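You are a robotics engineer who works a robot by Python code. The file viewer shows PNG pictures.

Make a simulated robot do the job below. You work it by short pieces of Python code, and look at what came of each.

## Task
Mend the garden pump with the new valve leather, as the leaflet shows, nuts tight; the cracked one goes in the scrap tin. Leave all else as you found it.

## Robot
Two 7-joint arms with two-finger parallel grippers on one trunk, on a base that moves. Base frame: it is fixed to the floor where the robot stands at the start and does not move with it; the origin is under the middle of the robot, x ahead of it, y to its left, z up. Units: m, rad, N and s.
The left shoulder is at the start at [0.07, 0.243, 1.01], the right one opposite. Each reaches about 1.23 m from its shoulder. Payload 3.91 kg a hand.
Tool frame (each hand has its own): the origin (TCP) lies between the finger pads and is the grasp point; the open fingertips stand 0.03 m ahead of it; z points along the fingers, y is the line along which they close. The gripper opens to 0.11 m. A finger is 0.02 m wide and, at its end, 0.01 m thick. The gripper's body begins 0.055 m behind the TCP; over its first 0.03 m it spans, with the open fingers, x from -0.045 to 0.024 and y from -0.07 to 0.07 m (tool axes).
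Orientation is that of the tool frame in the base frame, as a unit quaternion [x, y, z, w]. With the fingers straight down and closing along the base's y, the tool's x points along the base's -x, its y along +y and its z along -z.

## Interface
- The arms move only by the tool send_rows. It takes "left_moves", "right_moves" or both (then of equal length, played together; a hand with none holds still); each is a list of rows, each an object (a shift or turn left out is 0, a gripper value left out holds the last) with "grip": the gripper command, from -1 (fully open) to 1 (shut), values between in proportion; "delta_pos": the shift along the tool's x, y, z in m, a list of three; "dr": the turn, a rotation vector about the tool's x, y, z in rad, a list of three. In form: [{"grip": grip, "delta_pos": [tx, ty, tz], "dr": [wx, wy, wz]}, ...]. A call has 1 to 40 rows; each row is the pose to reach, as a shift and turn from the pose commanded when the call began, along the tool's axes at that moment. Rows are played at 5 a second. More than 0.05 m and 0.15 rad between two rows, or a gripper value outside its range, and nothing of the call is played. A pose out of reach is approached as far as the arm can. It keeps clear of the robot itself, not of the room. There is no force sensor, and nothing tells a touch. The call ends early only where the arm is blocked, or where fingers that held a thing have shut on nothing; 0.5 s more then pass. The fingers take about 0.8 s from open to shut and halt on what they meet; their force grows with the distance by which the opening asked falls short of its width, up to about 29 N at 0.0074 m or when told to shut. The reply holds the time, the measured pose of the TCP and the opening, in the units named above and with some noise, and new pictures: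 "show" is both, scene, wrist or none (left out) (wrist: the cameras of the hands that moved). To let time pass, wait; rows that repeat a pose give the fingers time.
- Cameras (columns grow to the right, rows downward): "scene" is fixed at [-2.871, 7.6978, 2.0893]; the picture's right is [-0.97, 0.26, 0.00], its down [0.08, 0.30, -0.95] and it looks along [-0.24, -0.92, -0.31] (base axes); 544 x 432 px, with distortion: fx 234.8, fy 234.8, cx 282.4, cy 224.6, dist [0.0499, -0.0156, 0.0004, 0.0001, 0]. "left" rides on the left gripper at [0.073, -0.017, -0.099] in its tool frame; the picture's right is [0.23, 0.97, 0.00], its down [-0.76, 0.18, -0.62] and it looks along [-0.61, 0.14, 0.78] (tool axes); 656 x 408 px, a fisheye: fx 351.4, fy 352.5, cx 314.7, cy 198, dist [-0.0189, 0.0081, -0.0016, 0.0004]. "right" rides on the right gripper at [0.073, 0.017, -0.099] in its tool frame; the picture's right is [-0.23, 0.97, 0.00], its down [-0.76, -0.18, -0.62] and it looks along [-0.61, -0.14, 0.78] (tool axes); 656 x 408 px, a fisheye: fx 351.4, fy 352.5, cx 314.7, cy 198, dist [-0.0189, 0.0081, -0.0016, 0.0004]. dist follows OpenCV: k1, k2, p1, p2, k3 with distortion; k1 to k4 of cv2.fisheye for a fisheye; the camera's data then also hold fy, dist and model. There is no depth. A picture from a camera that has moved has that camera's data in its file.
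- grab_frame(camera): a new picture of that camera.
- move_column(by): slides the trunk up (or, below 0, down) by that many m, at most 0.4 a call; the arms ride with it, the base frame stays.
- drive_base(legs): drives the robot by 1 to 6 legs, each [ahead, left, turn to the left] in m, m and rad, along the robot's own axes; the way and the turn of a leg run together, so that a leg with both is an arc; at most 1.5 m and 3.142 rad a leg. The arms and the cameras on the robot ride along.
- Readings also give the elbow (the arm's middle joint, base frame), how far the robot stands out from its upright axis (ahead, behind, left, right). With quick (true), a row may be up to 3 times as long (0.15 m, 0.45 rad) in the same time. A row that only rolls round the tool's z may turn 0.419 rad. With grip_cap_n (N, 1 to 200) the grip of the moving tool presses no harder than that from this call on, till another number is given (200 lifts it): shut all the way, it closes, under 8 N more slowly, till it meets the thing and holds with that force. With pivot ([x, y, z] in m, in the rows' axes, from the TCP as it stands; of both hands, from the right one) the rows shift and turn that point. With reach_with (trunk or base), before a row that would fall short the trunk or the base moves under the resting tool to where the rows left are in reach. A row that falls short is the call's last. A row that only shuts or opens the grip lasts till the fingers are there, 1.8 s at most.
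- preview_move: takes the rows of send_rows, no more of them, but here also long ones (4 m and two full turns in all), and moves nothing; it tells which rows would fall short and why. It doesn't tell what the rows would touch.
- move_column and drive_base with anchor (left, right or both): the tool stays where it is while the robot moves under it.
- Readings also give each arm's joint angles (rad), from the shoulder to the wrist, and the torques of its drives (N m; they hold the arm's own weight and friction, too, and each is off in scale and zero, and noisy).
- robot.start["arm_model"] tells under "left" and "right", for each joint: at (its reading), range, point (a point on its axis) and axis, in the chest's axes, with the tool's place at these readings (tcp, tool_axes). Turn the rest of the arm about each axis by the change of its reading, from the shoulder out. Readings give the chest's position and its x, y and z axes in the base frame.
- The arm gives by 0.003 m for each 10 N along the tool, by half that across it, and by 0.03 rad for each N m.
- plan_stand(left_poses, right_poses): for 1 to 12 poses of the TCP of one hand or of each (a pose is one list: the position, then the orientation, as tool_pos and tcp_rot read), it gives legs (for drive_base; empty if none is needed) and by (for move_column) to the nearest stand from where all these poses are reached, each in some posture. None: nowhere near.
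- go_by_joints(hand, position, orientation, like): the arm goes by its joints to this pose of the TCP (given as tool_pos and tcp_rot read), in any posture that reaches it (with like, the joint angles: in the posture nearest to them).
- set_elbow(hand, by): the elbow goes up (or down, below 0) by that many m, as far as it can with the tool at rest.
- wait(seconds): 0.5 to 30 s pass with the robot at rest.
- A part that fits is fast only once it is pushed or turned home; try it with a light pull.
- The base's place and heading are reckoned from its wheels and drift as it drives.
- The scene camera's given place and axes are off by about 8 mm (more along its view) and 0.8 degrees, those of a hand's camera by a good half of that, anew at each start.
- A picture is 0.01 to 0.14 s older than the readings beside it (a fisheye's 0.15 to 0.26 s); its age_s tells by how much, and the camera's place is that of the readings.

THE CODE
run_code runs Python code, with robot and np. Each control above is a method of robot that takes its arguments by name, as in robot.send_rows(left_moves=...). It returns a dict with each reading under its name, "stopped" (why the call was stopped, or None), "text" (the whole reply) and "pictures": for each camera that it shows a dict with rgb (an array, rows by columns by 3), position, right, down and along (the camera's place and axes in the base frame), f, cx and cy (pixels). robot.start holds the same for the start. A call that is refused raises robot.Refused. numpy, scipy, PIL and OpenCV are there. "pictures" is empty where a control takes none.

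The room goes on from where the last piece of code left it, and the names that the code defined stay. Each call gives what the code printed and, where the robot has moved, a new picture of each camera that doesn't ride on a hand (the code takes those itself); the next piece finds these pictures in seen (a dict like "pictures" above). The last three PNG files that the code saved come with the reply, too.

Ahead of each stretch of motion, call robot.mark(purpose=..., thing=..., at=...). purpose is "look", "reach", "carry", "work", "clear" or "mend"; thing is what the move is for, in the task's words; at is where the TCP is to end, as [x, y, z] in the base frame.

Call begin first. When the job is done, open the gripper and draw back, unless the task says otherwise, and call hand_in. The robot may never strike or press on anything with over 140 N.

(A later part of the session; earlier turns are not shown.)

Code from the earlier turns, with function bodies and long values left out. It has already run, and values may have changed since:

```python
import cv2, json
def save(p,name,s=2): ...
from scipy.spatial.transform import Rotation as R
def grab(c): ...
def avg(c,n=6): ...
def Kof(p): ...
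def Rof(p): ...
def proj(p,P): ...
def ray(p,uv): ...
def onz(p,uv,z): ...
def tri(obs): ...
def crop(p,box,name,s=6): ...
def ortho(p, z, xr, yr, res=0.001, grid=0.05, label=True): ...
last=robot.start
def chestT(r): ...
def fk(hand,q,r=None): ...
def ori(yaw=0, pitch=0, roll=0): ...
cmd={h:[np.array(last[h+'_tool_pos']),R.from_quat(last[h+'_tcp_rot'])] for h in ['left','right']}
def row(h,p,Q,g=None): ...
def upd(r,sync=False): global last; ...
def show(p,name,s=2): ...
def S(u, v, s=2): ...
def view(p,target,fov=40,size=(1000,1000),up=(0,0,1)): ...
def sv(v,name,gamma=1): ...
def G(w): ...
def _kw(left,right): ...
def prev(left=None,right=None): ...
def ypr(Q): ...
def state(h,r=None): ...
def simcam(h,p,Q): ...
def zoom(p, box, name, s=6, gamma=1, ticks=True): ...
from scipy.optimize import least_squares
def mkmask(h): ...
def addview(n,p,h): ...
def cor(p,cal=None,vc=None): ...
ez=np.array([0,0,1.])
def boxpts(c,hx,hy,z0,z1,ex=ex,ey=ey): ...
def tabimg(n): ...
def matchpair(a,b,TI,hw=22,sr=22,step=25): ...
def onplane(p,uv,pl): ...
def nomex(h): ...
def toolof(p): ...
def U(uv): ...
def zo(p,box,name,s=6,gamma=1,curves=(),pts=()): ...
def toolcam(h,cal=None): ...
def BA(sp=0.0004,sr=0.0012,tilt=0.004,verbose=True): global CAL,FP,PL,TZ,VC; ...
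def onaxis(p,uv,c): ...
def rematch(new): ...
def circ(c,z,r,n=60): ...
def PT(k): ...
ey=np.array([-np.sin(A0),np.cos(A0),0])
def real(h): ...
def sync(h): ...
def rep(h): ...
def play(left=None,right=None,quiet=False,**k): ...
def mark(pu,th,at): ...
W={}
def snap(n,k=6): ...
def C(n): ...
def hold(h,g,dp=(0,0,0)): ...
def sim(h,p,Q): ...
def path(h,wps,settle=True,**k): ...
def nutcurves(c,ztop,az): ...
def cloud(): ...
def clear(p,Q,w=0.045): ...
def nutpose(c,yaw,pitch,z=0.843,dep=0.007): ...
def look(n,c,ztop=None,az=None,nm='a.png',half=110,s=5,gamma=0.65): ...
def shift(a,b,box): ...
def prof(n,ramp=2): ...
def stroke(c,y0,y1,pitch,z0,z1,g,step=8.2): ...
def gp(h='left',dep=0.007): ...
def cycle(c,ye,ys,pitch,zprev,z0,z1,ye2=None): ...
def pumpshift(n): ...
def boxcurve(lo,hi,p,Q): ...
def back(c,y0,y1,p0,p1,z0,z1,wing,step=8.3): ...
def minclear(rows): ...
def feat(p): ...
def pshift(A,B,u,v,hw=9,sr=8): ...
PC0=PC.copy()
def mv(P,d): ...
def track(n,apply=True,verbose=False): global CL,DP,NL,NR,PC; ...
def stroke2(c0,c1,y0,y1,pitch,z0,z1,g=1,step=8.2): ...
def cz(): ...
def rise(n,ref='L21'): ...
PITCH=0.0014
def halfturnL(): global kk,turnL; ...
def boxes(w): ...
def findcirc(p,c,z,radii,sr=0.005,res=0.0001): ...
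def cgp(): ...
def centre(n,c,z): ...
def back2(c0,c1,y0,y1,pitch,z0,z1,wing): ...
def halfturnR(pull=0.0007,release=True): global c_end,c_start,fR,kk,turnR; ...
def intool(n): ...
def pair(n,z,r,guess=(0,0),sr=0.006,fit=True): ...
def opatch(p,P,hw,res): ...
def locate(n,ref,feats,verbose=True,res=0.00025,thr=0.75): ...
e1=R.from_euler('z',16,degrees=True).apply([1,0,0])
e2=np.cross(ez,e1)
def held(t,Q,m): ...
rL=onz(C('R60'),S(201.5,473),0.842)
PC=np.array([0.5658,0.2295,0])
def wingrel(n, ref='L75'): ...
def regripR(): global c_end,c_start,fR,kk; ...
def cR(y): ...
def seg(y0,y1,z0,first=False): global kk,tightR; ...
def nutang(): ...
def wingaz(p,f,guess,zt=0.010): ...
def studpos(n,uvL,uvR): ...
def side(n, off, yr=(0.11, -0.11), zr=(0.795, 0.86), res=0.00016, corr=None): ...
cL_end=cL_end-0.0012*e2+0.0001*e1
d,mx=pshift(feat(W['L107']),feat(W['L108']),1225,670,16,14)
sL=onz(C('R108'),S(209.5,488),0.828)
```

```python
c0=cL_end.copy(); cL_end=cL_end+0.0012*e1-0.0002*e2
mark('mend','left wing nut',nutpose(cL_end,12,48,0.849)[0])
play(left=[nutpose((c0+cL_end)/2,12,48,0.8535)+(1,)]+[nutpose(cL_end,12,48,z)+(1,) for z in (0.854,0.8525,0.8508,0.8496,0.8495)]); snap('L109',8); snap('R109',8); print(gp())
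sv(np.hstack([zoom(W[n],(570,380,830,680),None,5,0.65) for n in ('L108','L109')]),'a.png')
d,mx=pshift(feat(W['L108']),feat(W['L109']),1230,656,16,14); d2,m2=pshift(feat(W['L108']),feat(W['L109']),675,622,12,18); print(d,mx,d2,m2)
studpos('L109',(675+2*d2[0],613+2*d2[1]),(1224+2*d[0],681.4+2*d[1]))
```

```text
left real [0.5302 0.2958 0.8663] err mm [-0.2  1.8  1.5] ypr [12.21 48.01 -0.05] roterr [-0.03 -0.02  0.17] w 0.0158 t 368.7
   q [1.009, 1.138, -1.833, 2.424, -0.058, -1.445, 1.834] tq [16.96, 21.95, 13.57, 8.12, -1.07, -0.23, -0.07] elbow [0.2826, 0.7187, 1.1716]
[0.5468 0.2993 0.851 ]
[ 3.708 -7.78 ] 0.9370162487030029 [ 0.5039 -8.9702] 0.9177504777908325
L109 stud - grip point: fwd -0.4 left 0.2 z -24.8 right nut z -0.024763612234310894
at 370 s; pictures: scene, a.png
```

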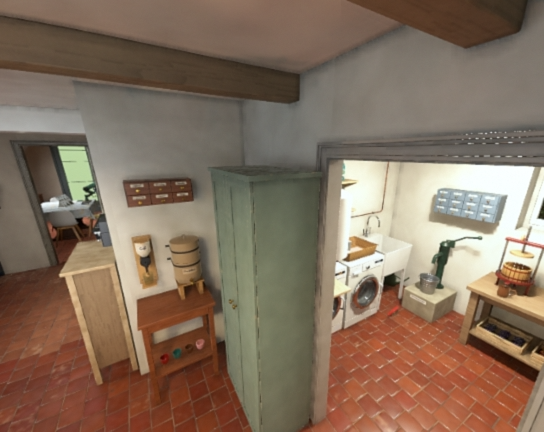

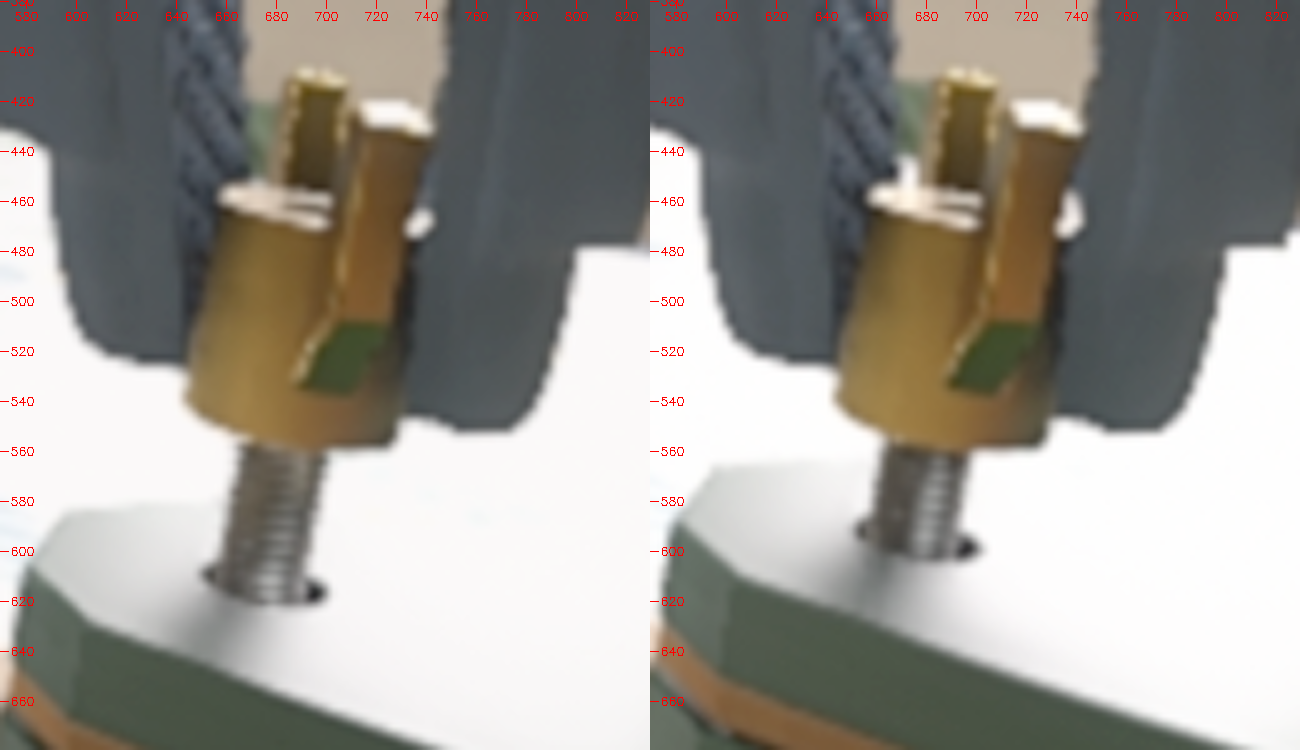

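```python
cL_end=cL_end-0.0003*e1; cL_start=np.array([0.546,0.299,0])
mark('work','left wing nut',nutpose(cL_start,-168,48,0.841)[0])
play(left=[nutpose(cL_end,12,48,z)+(1,) for z in (0.847,0.844,0.8418,0.8412)]); snap('L110',6); print(gp())
rows=stroke2(cL_end,cL_start,12,-168,48,0.8412,0.8405); r=prev(rows); ns=['L110']
if 'short' not in r['text'] and gp()[2]<0.8485:
    play(left=rows); tightL=180; snap('L111',6); print(gp())
    play(left=[nutpose(cL_start,-168,48,z)+(1,) for z in (0.8432,0.8453,0.8455)]); print(gp()); snap('L112',6); snap('R112',6); ns+=['L111','L112']
sv(np.hstack([zoom(W[n],(570,380,830,680),None,4,0.65) for n in ns]),'a.png')
```

```text
left real [0.5301 0.2961 0.8605] err mm [-0.   2.2  3.9] ypr [12.1  48.23  0.17] roterr [ 0.16 -0.2   0.22] w 0.0158 t 370.5
   q [1.014, 1.131, -1.852, 2.41, -0.072, -1.443, 1.848] tq [14.72, 17.73, 10.25, 7.42, -0.33, 0.72, -0.03] elbow [0.2905, 0.7178, 1.171]
[0.5469 0.2996 0.8451]
left hand would fall short: row 26 (row 26: the arm would meet the robot's body; short by 0.0 m and 1.623 rad; another posture of the arm reaches the last pose; with reach_with the robot looks for a place from which the rows are in reach)
at 371 s; pictures: scene, a.png
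```

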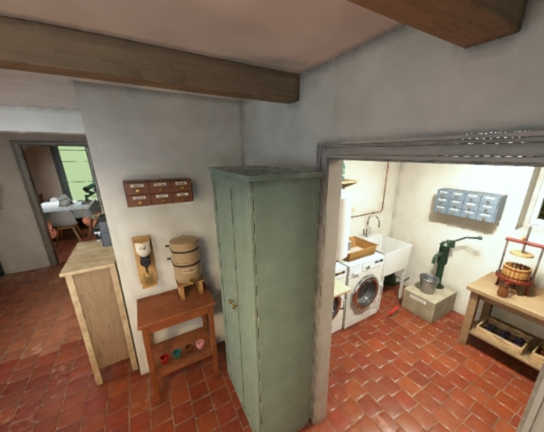

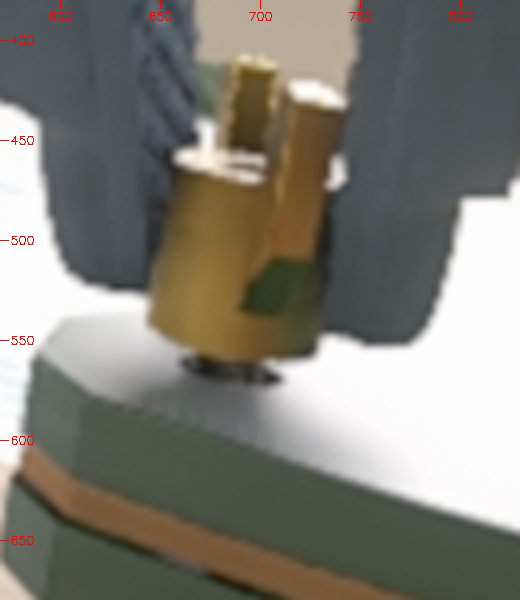

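```python
print([np.round(x['dr'],3) for x in _kw(rows,None)['left_moves'][-2:]])
YS=-167.7
rows=stroke2(cL_end,cL_start,12,YS,48,0.8412,0.8405); r=prev(rows); ns=['L110']
if 'short' not in r['text']:
    play(left=rows); tightL=180; snap('L111',6); print(gp())
    play(left=[nutpose(cL_start,YS,48,z)+(1,) for z in (0.8432,0.8453,0.8455)]); print(gp()); snap('L112',6); snap('R112',6); ns+=['L111','L112']
sv(np.hstack([zoom(W[n],(570,380,830,680),None,4,0.65) for n in ns]),'a.png')
```

```text
[array([ 2.328, -0.   ,  2.096]), array([-2.335, -0.   , -2.102])]
every row is in reach
left real [0.5621 0.3024 0.8589] err mm [-0.6 -0.2  3. ] ypr [-167.66   48.23    0.44] roterr [-0.33  0.17  0.36] w 0.0158 t 382.6
   q [1.051, 0.986, -1.51, 1.831, 1.913, -1.696, -2.089] tq [25.11, 22.09, 19.09, 1.04, -1.54, 0.32, -0.14] elbow [0.3549, 0.6735, 1.1551]
[0.5454 0.2986 0.8436]
left real [0.5612 0.3027 0.8579] err mm [-1.5  0.1 -3. ] ypr [-167.64   48.13    0.41] roterr [-0.29  0.07  0.36] w 0.0158 t 383.6
   q [1.051, 0.988, -1.508, 1.838, 1.911, -1.695, -2.084] tq [27.89, 23.96, 23.74, 3.82, 0.37, -0.98, -0.08] elbow [0.3551, 0.6744, 1.154]
[0.5445 0.2989 0.8425]
at 384 s; pictures: scene, a.png
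```

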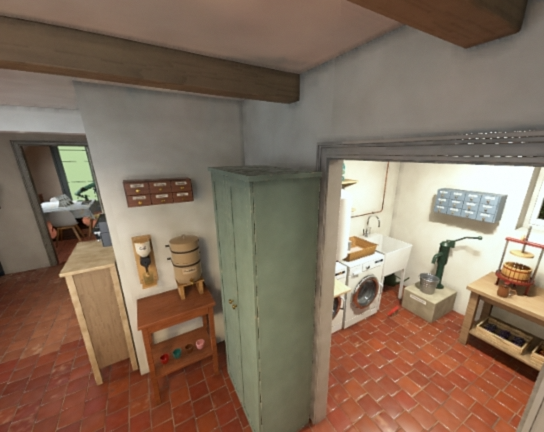

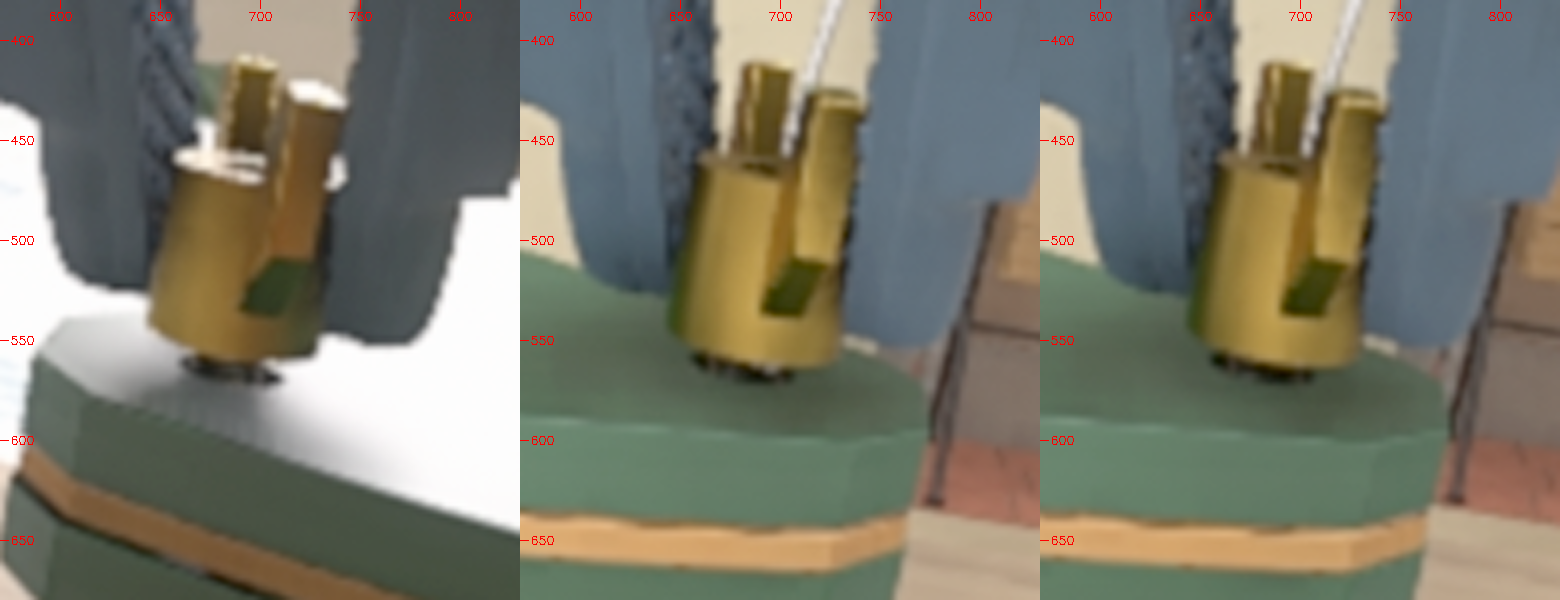

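```python
kk=113
def yel(n):
    im=W[n]['rgb'][::-1,::-1].astype(np.float32); return np.clip(((im[...,0]-im[...,2])/(im[...,0]+im[...,2]+15)-0.22)/0.15,0,1)
def nutpx(n,ref='L111'):
    A,B=yel(ref),yel(n); d,m=pshift(A,B,695,490,32,14); return d,m
def wingL(n,ref='L111'):
    A,B=yel(ref),yel(n); o=[]
    for Z,d in ((A,(0,0)),(B,nutpx(n,ref)[0])):
        us=np.arange(-35,35,0.25); pr_=cv2.remap(Z,(352+us)[None].astype(np.float32),(220.5+d[1]+0.19*us)[None].astype(np.float32),cv2.INTER_LINEAR)[0]; i=np.where(pr_>0.5)[0]; o.append(us[i[-1]]-us[i[0]] if len(i) else np.nan)
    return round((o[1]-o[0])*0.0004/0.027*57.3,1)
def latfix(n,yaw):
    d,m=nutpx(n); l=-(d[0]+0.19*d[1])*0.0004; print(n,'nut left mm',round(l*1000,1),'down mm',round(d[1]*0.4,1),'m',round(m,2))
    return (l*np.array([-np.sin(np.radians(yaw)),np.cos(np.radians(yaw)),0]) if m>0.7 else np.zeros(3)),m
def regripL():
    global kk,cL_start,cL_end
    z0=0.8408+max((1080-tightL)/360*PITCH,0)
    play(left=[nutpose(cL_start,YS,48,z0)+(G(0.034),)],quiet=True); snap('L%d'%kk,3); d,m=latfix('L%d'%kk,YS); cL_start=cL_start+0.5*d; kk+=1
    play(left=back2(cgp(),cL_end,YS,12,48,z0,z0,34.5),quiet=True); snap('L%d'%kk,4); d,m=latfix('L%d'%kk,12); wr=wingL('L%d'%kk); print(gp(),'wing',wr); snap('R%d'%kk,3); kk+=1
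    if last['stopped'] or m<0.7 or np.linalg.norm(d)>0.004 or not abs(wr)<10: print('CHECK'); return None
    cL_end=cL_end+0.7*d; return z0
ls=[]
for i in range(5):
    z0=regripL(); ls.append('L%d'%(kk-1))
    if z0 is None: break
    play(left=[nutpose(cL_end,12,48,z0)+(1,)]+stroke2(cL_end,cL_start,12,YS,48,z0,z0-0.0007)); tightL+=180
    snap('L%d'%kk,4); snap('R%d'%kk,3); wr=wingL('L%d'%kk); kk+=1; print('tight',tightL,'wing',wr,gp())
    if last['stopped'] or abs(last['left_width']-0.016)>0.0008 or not abs(wr)<6 or abs(last['left_joint torques'][6])>0.22: break
sv(np.hstack([zoom(W[n],(590,380,810,660),None,2,0.65) for n in ls+['L%d'%(kk-1)]]),'a.png'); show(W['R%d'%(kk-1)],'b.png',1.5); print(kk)
```

```text
L113 nut left mm 0.2 down mm 0.1 m 0.92
L114 nut left mm 0.1 down mm 2.2 m 0.77
[0.5469 0.2993 0.8459] wing -0.6
left real [0.5608 0.3027 0.8608] err mm [-1.9  0.2  1.8] ypr [-168.17   48.11    0.76] roterr [-0.52 -0.    0.09] w 0.016 t 400.2
   q [1.044, 0.988, -1.499, 1.838, 1.908, -1.696, -2.087] tq [26.61, 22.05, 22.15, 3.01, 0.02, -0.05, -0.08] elbow [0.3515, 0.6768, 1.1561]
tight 360 wing 0.4 [0.5441 0.2989 0.8454]
L116 nut left mm -0.4 down mm 1.1 m 0.93
L117 nut left mm 1.5 down mm 1.1 m 0.77
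[0.5466 0.2976 0.8442] wing -1.1
left real [0.5602 0.3037 0.8602] err mm [-2.5  1.   1.9] ypr [-168.21   48.09    0.76] roterr [-0.51 -0.01  0.05] w 0.0158 t 412.7
   q [1.026, 0.986, -1.477, 1.834, 1.902, -1.71, -2.086] tq [25.7, 20.74, 21.35, 2.0, -0.69, 0.83, -0.11] elbow [0.3517, 0.6725, 1.148]
tight 540 wing 0.0 [0.5436 0.3    0.8448]
L119 nut left mm -0.8 down mm -0.9 m 0.93
L120 nut left mm -0.2 down mm 1.3 m 0.77
[0.5461 0.299  0.8438] wing -0.8
left real [0.561  0.3045 0.8591] err mm [-1.6  1.4  1.5] ypr [-167.67   48.04    0.41] roterr [-0.27 -0.02  0.33] w 0.0157 t 425.3
   q [1.018, 0.986, -1.466, 1.836, 1.899, -1.712, -2.08] tq [25.11, 22.89, 21.77, 1.28, -1.37, 0.61, -0.11] elbow [0.3517, 0.6748, 1.1446]
tight 720 wing 0.0 [0.5445 0.3007 0.8437]
L122 nut left mm -0.4 down mm -0.6 m 0.93
L123 nut left mm 1.4 down mm -0.1 m 0.76
[0.5476 0.3002 0.8423] wing -0.2
left real [0.5598 0.3044 0.8588] err mm [-2.8  1.1  1.9] ypr [-167.82   48.32    0.38] roterr [-0.32  0.26  0.16] w 0.016 t 437.9
   q [0.995, 0.983, -1.443, 1.831, 1.89, -1.724, -2.08] tq [26.4, 21.26, 22.95, 0.17, -1.74, 0.98, -0.11] elbow [0.3473, 0.6721, 1.143]
tight 900 wing 0.4 [0.543  0.3007 0.8435]
L125 nut left mm -1.6 down mm -1.1 m 0.93
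L126 nut left mm 0.5 down mm 1.1 m 0.77
[0.5473 0.3007 0.843 ] wing -0.6
left real [0.5579 0.3043 0.8579] err mm [-4.5  0.2  1.7] ypr [-167.8    48.47    0.4 ] roterr [-0.36  0.41  0.2 ] w 0.0157 t 451.2
   q [0.988, 0.984, -1.433, 1.831, 1.89, -1.73, -2.08] tq [27.49, 23.93, 22.69, -1.17, -2.33, 1.18, -0.14] elbow [0.3495, 0.6719, 1.1387]
tight 1080 wing 0.8 [0.5411 0.3005 0.8427]
128
at 451 s; pictures: scene, a.png, b.png
```

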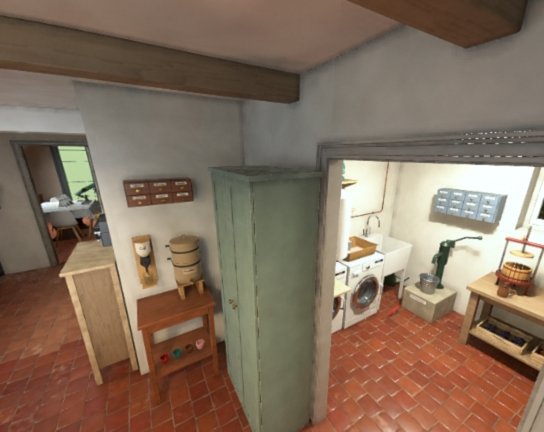

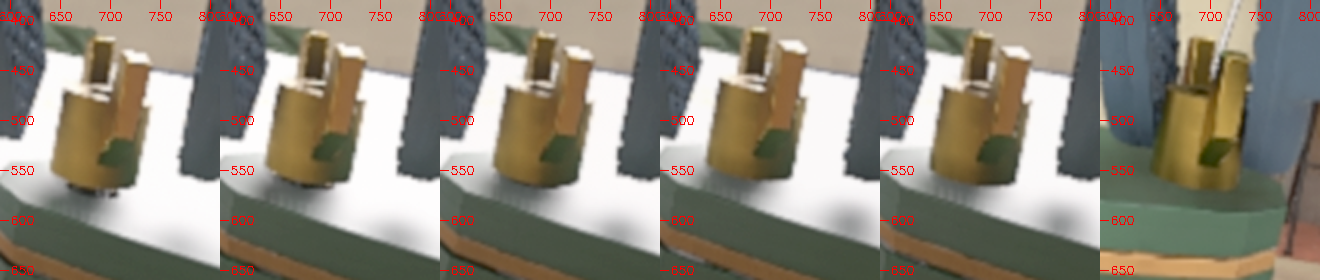

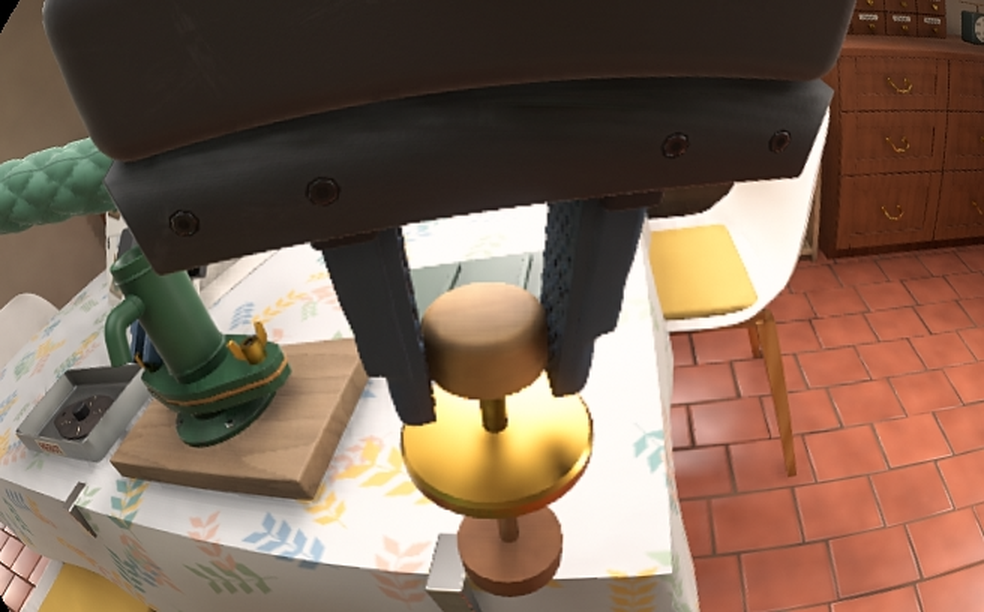

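```python
cL_end=cL_end-0.0016*e1; cL_start=cL_start-0.001*e1
z0=regripL()
if z0 is not None:
    yL=12; first=True
    for dy in (45,14,10,8,8,8,8):
        play(left=([nutpose(cL_end,yL,48,z0)+(1,)] if first else [])+stroke2(cL_end,cL_end,yL,yL-dy,48,z0,z0)); first=False; yL-=dy; tightL+=dy
        snap('L%d'%kk,4); snap('R%d'%kk,3); kk+=1; print('tight',tightL,'q7',last['left_joint torques'][6],'w',last['left_width'],gp())
        if last['stopped'] or last['left_width']>0.0199 or abs(last['left_joint torques'][6])>0.52: break
sv(np.hstack([zoom(W[n],(570,380,830,680),None,4,0.65) for n in ('L130','L%d'%(kk-1))]),'a.png'); print(kk,yL)
```

```text
L128 nut left mm -0.8 down mm -0.5 m 0.93
L129 nut left mm 1.2 down mm 1.0 m 0.74
[0.5444 0.3001 0.8421] wing -1.3
left real [0.5295 0.3091 0.8572] err mm [-0.8 -0.2  1. ] ypr [-31.59  47.87   0.42] roterr [ 0.31 -0.04  1.72] w 0.0174 t 460.5
   q [0.229, 1.326, -0.953, 2.347, 0.185, -0.609, 0.913] tq [13.2, 51.1, 18.8, 7.12, -1.4, 0.65, -0.42] elbow [0.1265, 0.762, 1.1625]
tight 1125 q7 -0.42 w 0.0174 [0.5442 0.3003 0.8418]
left real [0.5308 0.3126 0.8571] err mm [-2.2  0.1  0.9] ypr [-45.3   47.76  -0.05] roterr [0.15 0.19 1.66] w 0.02 t 461.7
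   q [0.405, 1.379, -1.112, 2.292, 0.538, -0.405, 0.49] tq [16.88, 50.49, 26.02, 3.39, -1.78, 1.12, -0.46] elbow [0.136, 0.7678, 1.1954]
tight 1139 q7 -0.46 w 0.02 [0.5428 0.3005 0.8416]
132 -47
at 462 s; pictures: scene, a.png
```

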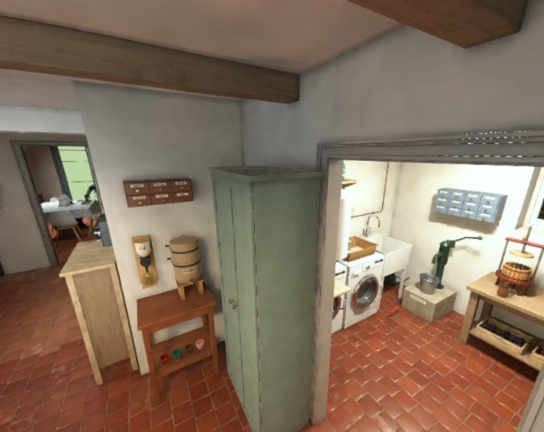

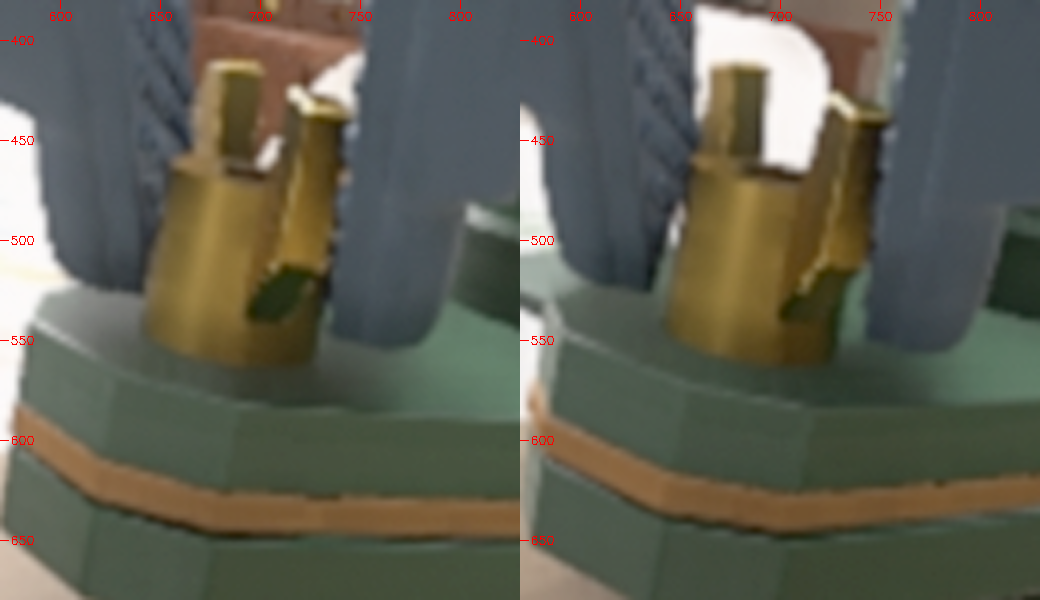

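```python
def fitwing(n,far,near):
    a=C(n); g_=toolof(W[n]); y=ypr(g_[1])[0]; g_=g_[0]+g_[1].apply([0,0,0.023]); lf=np.array([-np.sin(np.radians(y)),np.cos(np.radians(y)),0])
    def f(x):
        d=0.0138*np.array([np.cos(np.radians(y+x[0])),np.sin(np.radians(y+x[0])),0]); c=g_+x[1]*lf+x[2]*ez
        return np.r_[proj(a,c+d)-S(*far),proj(a,c-d)-S(*near)]
    s=least_squares(f,[25,0,0.01],x_scale=[1,0.001,0.001]); print(n,'wing rel',round(s.x[0],1),'abs',round(y+s.x[0],1))
fitwing('L107',(696.5,410),(728,426)); fitwing('L130',(686,413),(729,431)); fitwing('L131',(680,414),(740,434))
play(left=stroke2(cL_end,cL_end,yL,yL-11,48,z0,z0)); yL-=11; tightL+=11; snap('L132',6); snap('R132',6); kk=133
sv(np.hstack([zoom(W[n],(620,380,820,600),None,6,0.65) for n in ('L131','L132')]),'a.png')
```

```text
L107 wing rel 19.6 abs 31.5
L130 wing rel 25.5 abs -6.1
L131 wing rel 32.6 abs -12.7
left real [0.5336 0.3179 0.8576] err mm [-2.   3.4  1.4] ypr [-56.94  48.09  -0.2 ] roterr [-0.14  0.07  0.91] w 0.0248 t 462.7
   q [0.66, 1.398, -1.354, 2.238, 1.073, -0.309, -0.115] tq [14.82, 37.99, 20.6, 6.49, -0.68, 1.84, -0.52] elbow [0.1531, 0.769, 1.2227]
at 463 s; pictures: scene, a.png
```

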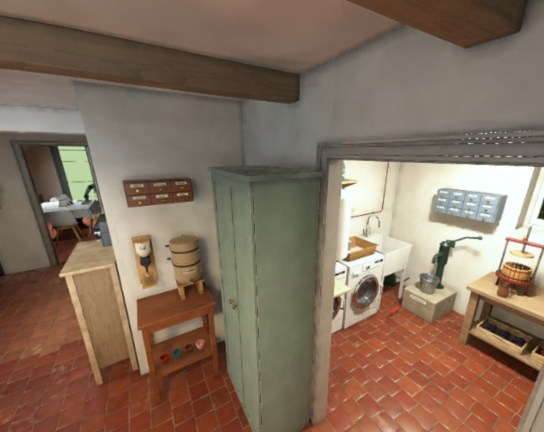

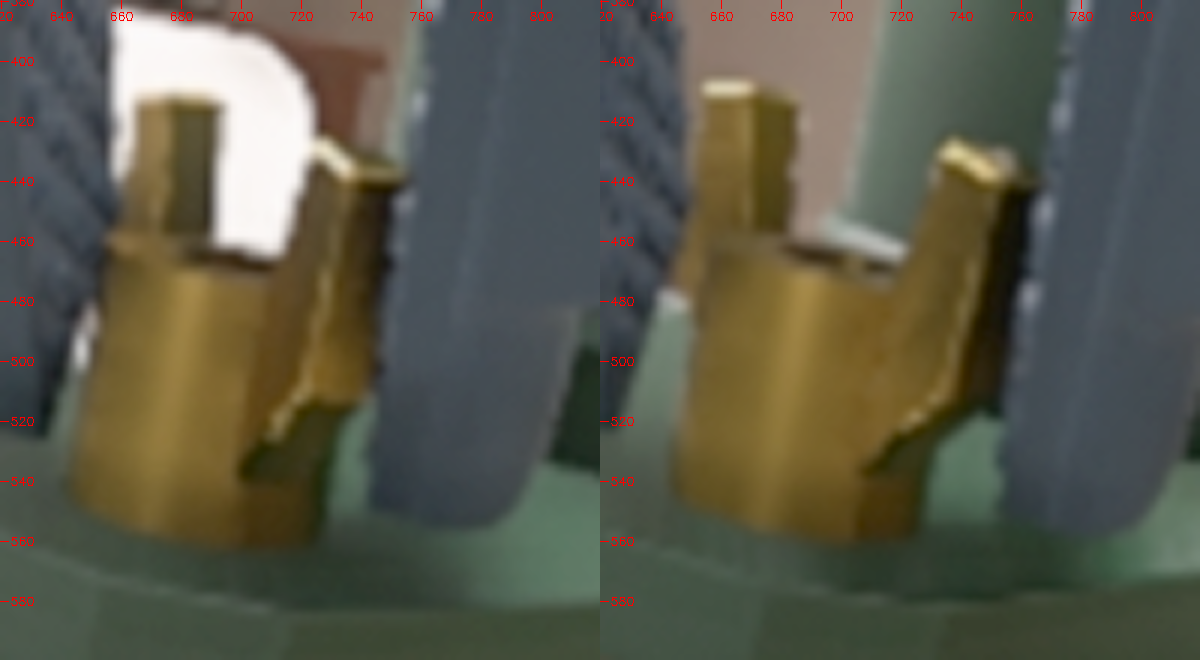

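```python
fitwing('L132',(669,410),(748,434))
zoom(W['L105'],(1200,220,1312,520),'b.png',7,0.7)
def plunger(top,ax,Lp=(0.108,0.132),rp=0.0215):
    ax=np.array(ax)/np.linalg.norm(ax); u=np.cross(ax,[0,1,0.01]); u/=np.linalg.norm(u); v=np.cross(ax,u); t=np.linspace(0,2*np.pi,60)[:,None]
    return [top+s*ax+r*(np.cos(t)*u+np.sin(t)*v) for s,r in ((0.002,0.0165),(0.0445,0.0303),(0.0505,0.0303),(Lp[0],rp),(Lp[1],rp))]+[np.array([top,top+Lp[1]*ax])]
def plg(n,ang,piv=0.011):
    t,Q=toolof(W[n]); ax=Q.apply([np.sin(np.radians(ang)),0,np.cos(np.radians(ang))]); return t+Q.apply([0.0003,0,0.0026+piv])-piv*ax,ax
snap('R133',10); top,ax=plg('R133',19); print(top,ax)
zo(C('R133'),(480,340,860,816),'a.png',4,0.7,plunger(top,ax))
top,ax=plg('R105',18.5); zo(C('L105'),(1200,220,1312,520),'c.png',7,0.7,plunger(top,ax));
```

```text
L132 wing rel 41.9 abs -15.0
[ 0.5079 -0.1246  0.9479] [-0.0849  0.1399 -0.9865]
at 463 s; pictures: b.png, a.png, c.png
```

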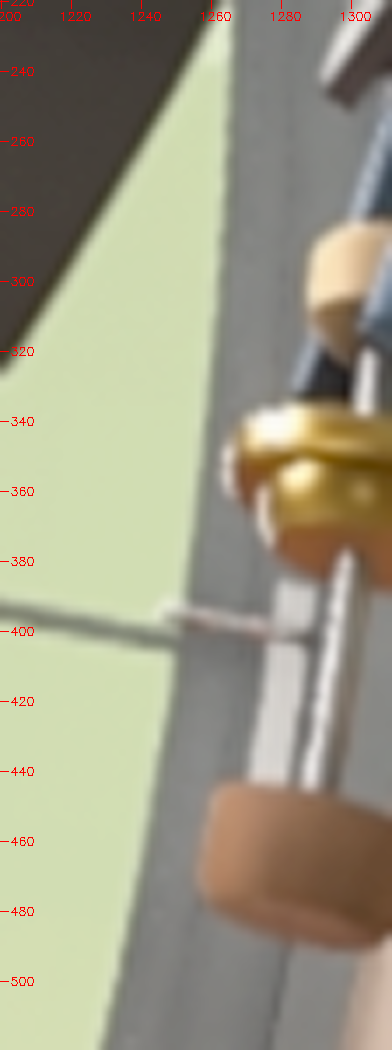

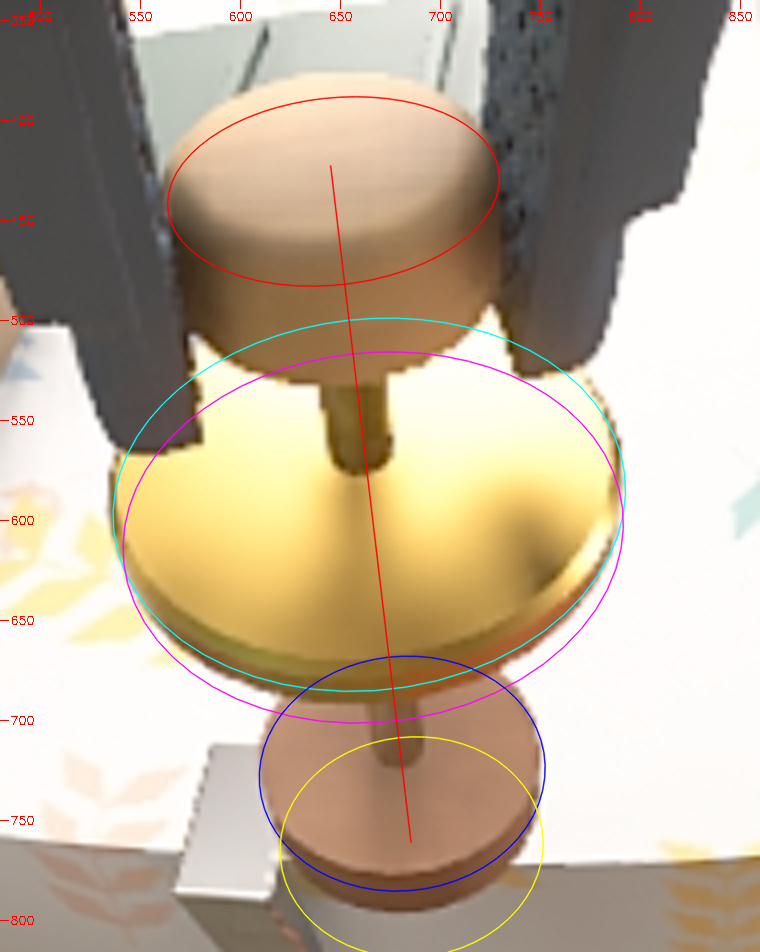

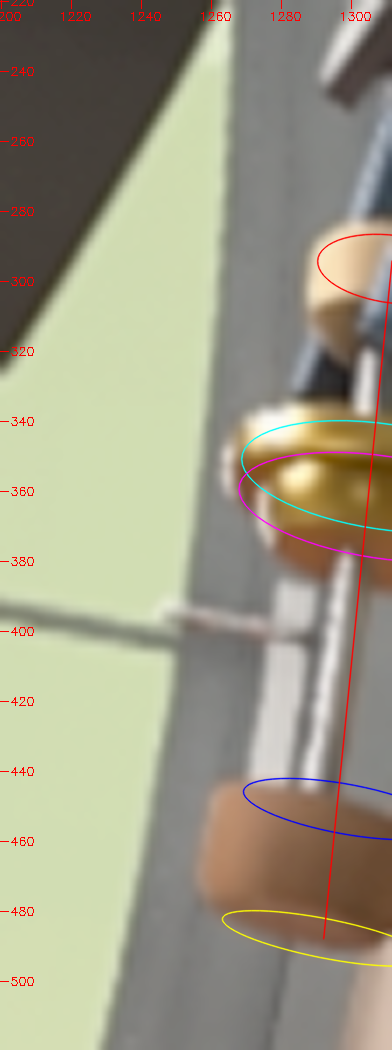

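```python
p0,Q0=cmd['left']; mark('clear','left wing nut',[0.505,0.41,0.995]); play(left=[(p0,Q0,G(0.042))],quiet=True); snap('L134',3)
PC=np.array([0.565,0.2305,0])
def ppose(c,z,yaw=20,pitch=18,roll=0):
    Q=ori(yaw,pitch,roll); return np.array([c[0],c[1],z])-Q.apply([-0.0005,0,0.013]),Q
cP=PC+[-0.0008,-0.002,0]; ph,Qh=ppose(cP,1.072); pr0=cmd['right'][0]
pr=path('right',[([0.525,-0.03,1.06],ori(28,19,5)),(ph+0.03*ez-0.05*ey,Qh),(ph+0.018*ez,Qh,None,0.025),(ph,Qh,None,0.008)],v=0.035,blend=0.9)
pl=path('left',[(p0-Q0.apply([0,0,0.05]),None,G(0.05),0.02),([0.505,0.41,0.995],ori(-70,48),G(0.09))],v=0.025,blend=0.8)
print(minclear(pl),[(round(float(np.linalg.norm((x[0]-PC)[:2])),3),round(float(x[0][2]-0.133),3)) for x in pr]); r=prev(pl,pr)
if 'short' not in r['text']:
    mark('carry','plunger of the garden pump',ph); play(pl,pr); a=snap('R135',10); b=snap('L135',10)
    top,ax=plg('R135',18); mouth=[circ(PC,0.943,0.029),circ(PC,0.943,0.0235)]
    zo(a,(380,340,960,816),'a.png',4,0.7,mouth); zo(b,(500,200,900,700),'b.png',5,0.7,mouth+[np.array([PC+0.9*ez,PC+1.08*ez])])
```

```text
(36.0, 't2', 0) [(0.356, 0.827), (0.34, 0.844), (0.319, 0.867), (0.296, 0.891), (0.272, 0.913), (0.244, 0.929), (0.213, 0.939), (0.181, 0.948), (0.149, 0.956), (0.117, 0.964), (0.086, 0.972), (0.057, 0.976), (0.033, 0.975), (0.015, 0.97), (0.007, 0.963), (0.006, 0.957), (0.006, 0.953), (0.006, 0.951), (0.006, 0.951)]
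every row is in reach
left real [0.5058 0.4108 0.9964] err mm [0.8 0.8 1.4] ypr [-69.98  48.47   0.29] roterr [-0.37 -0.34  0.24] w 0.0905 t 468.3
   q [0.81, 1.686, -1.279, 2.297, 2.098, -0.546, -1.108] tq [8.6, 41.0, 17.97, 2.44, -0.01, 0.35, -0.08] elbow [0.0536, 0.7841, 1.344]
right real [0.5606 0.2279 1.0859] err mm [0.7 0.9 1.7] ypr [20.32 17.97  0.15] roterr [0.12 0.07 0.36] w 0.0332 t 468.3
   q [1.504, 0.169, -1.59, 2.068, -1.981, 1.557, -1.593] tq [47.94, 0.68, 18.68, 0.38, -0.82, 0.23, -0.41] elbow [0.6081, -0.299, 1.2787]
at 468 s; pictures: scene, a.png, b.png
```

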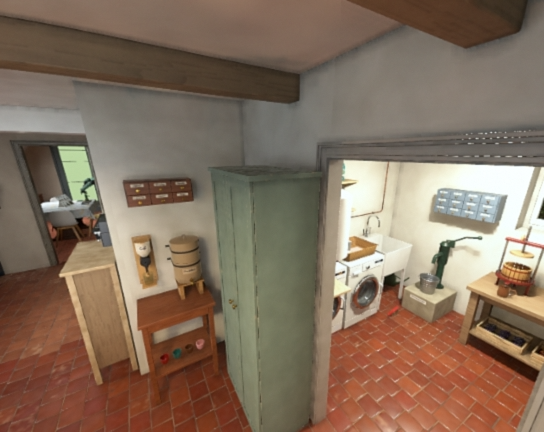

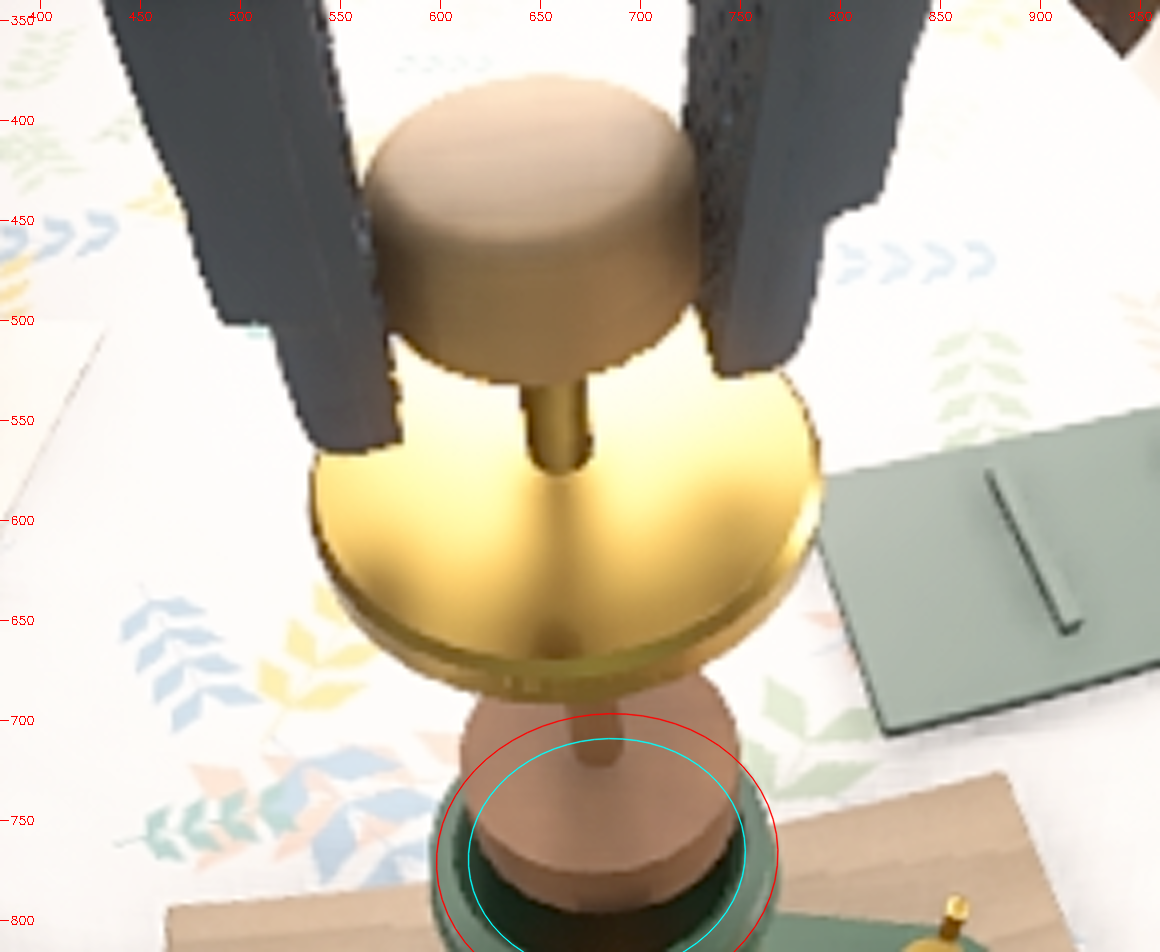

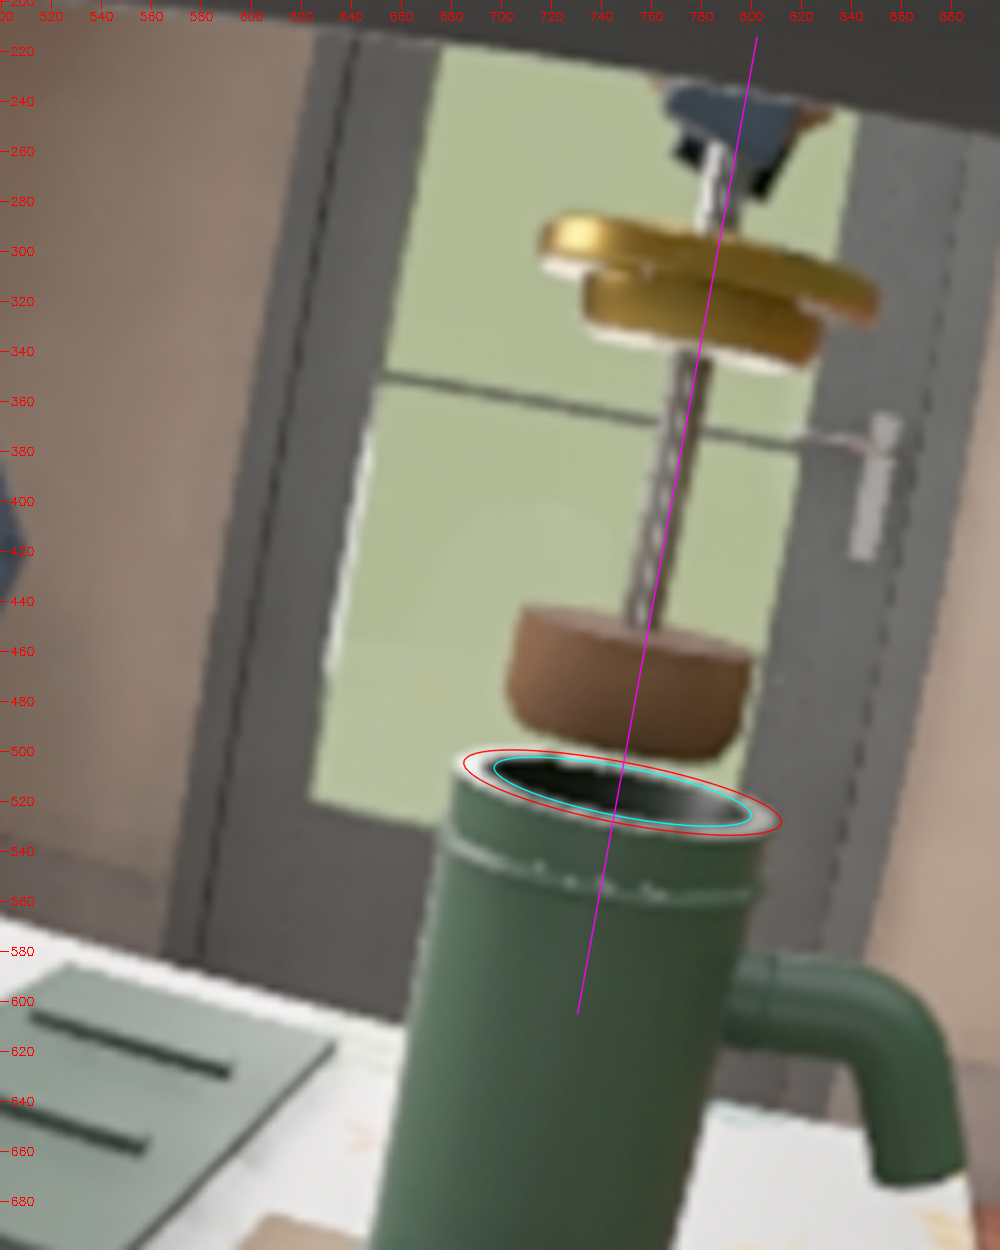

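```python
fw=R.from_euler('z',20,degrees=True).apply([1,0,0]); lf=np.cross(ez,fw)
p0,Q0=cmd['right']; p1=p0-0.0012*fw+0.0008*lf
mark('work','plunger of the garden pump',p1-0.091*ez)
play(right=[(p1-d*ez,Q0,1) for d in (0.002,0.006,0.010,0.014,0.019,0.024,0.0278,0.028)]); e=real('right')[0]-cmd['right'][0]
if e[2]<0.0045 and not last['stopped']:
    play(right=[(p1-d*ez,Q0,1) for d in (0.034,0.044,0.055,0.065,0.072,0.0748,0.075)])
a=snap('R136',8); b=snap('L136',8)
zo(a,(380,340,960,816),'a.png',3,0.7,mouth); zo(b,(560,300,900,700),'b.png',5,0.7,mouth+[np.array([PC+0.9*ez,PC+1.08*ez])]);
```

```text
right real [0.5592 0.2293 1.0581] err mm [0.7 2.  1.9] ypr [20.31 17.99  0.19] roterr [0.17 0.08 0.37] w 0.0332 t 469.9
   q [1.478, 0.168, -1.625, 2.061, -2.021, 1.534, -1.588] tq [47.1, -1.2, 20.83, 0.83, -0.45, 0.33, -0.09] elbow [0.6076, -0.2987, 1.2641]
right real [0.5584 0.2289 1.0092] err mm [-0.2  1.6 -0. ] ypr [20.42 17.96 -0.  ] roterr [-0.02  0.04  0.42] w 0.0332 t 471.5
   q [1.435, 0.166, -1.682, 2.042, -2.089, 1.494, -1.581] tq [48.46, -1.06, 20.39, 3.2, -0.79, 0.36, -0.19] elbow [0.602, -0.2969, 1.2395]
at 472 s; pictures: scene, a.png, b.png
```

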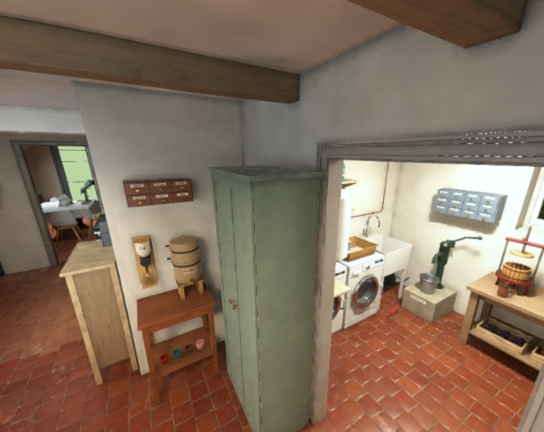

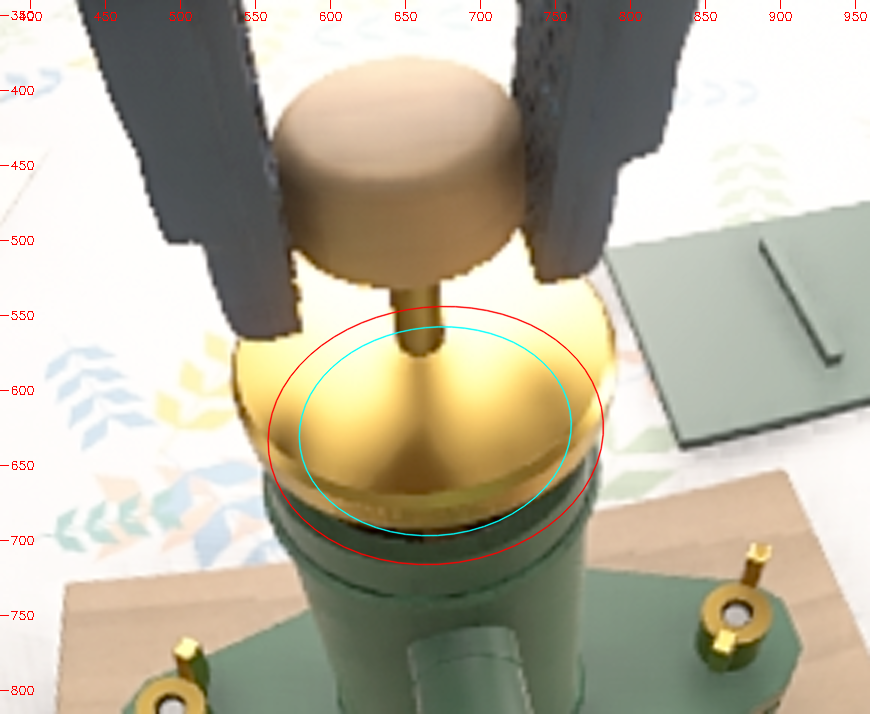

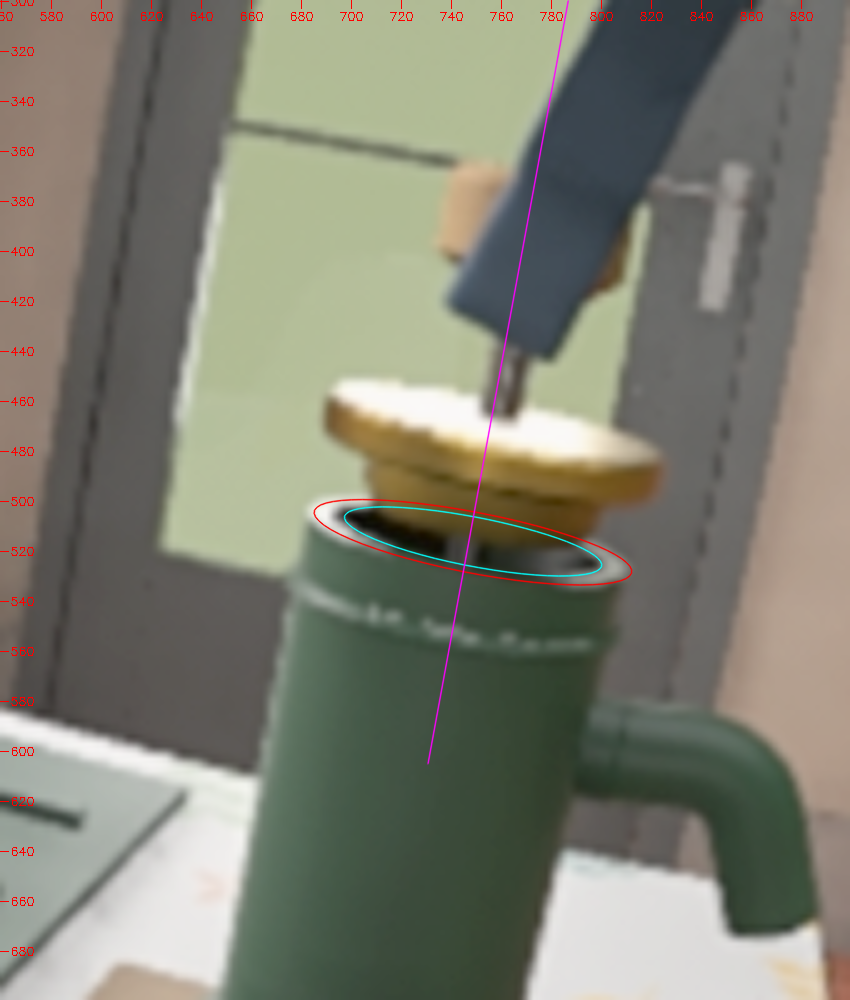

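```python
p0,Q0=cmd['right']; p1=p0+0.0013*fw
play(right=[(p1-d*ez,Q0,1) for d in (0.001,0.004,0.008,0.012,0.015,0.018,0.0198,0.02)])
a=snap('R137',8); b=snap('L137',8)
cv=[circ(PC,0.9505,0.0305),circ(PC,0.944,0.029)]
sv(np.hstack([zo(b,(640,360,880,620),None,6,0.7,cv[:1]),zo(C('L3'),(710,200,950,460),None,6,0.7,[circ(PC0,0.9505,0.0305)])]),'b.png'); zoom(a,(380,340,960,816),'a.png',3,0.7);
```

```text
right real [0.5604 0.2297 0.997 ] err mm [0.6 1.9 7.8] ypr [20.34 18.31  0.15] roterr [ 0.24 -0.24  0.39] w 0.0332 t 473.2
   q [1.421, 0.166, -1.7, 2.033, -2.114, 1.478, -1.583] tq [38.19, -0.84, 10.76, 1.35, 0.77, 0.45, -0.37] elbow [0.6013, -0.2945, 1.2303]
at 473 s; pictures: scene, b.png, a.png
```

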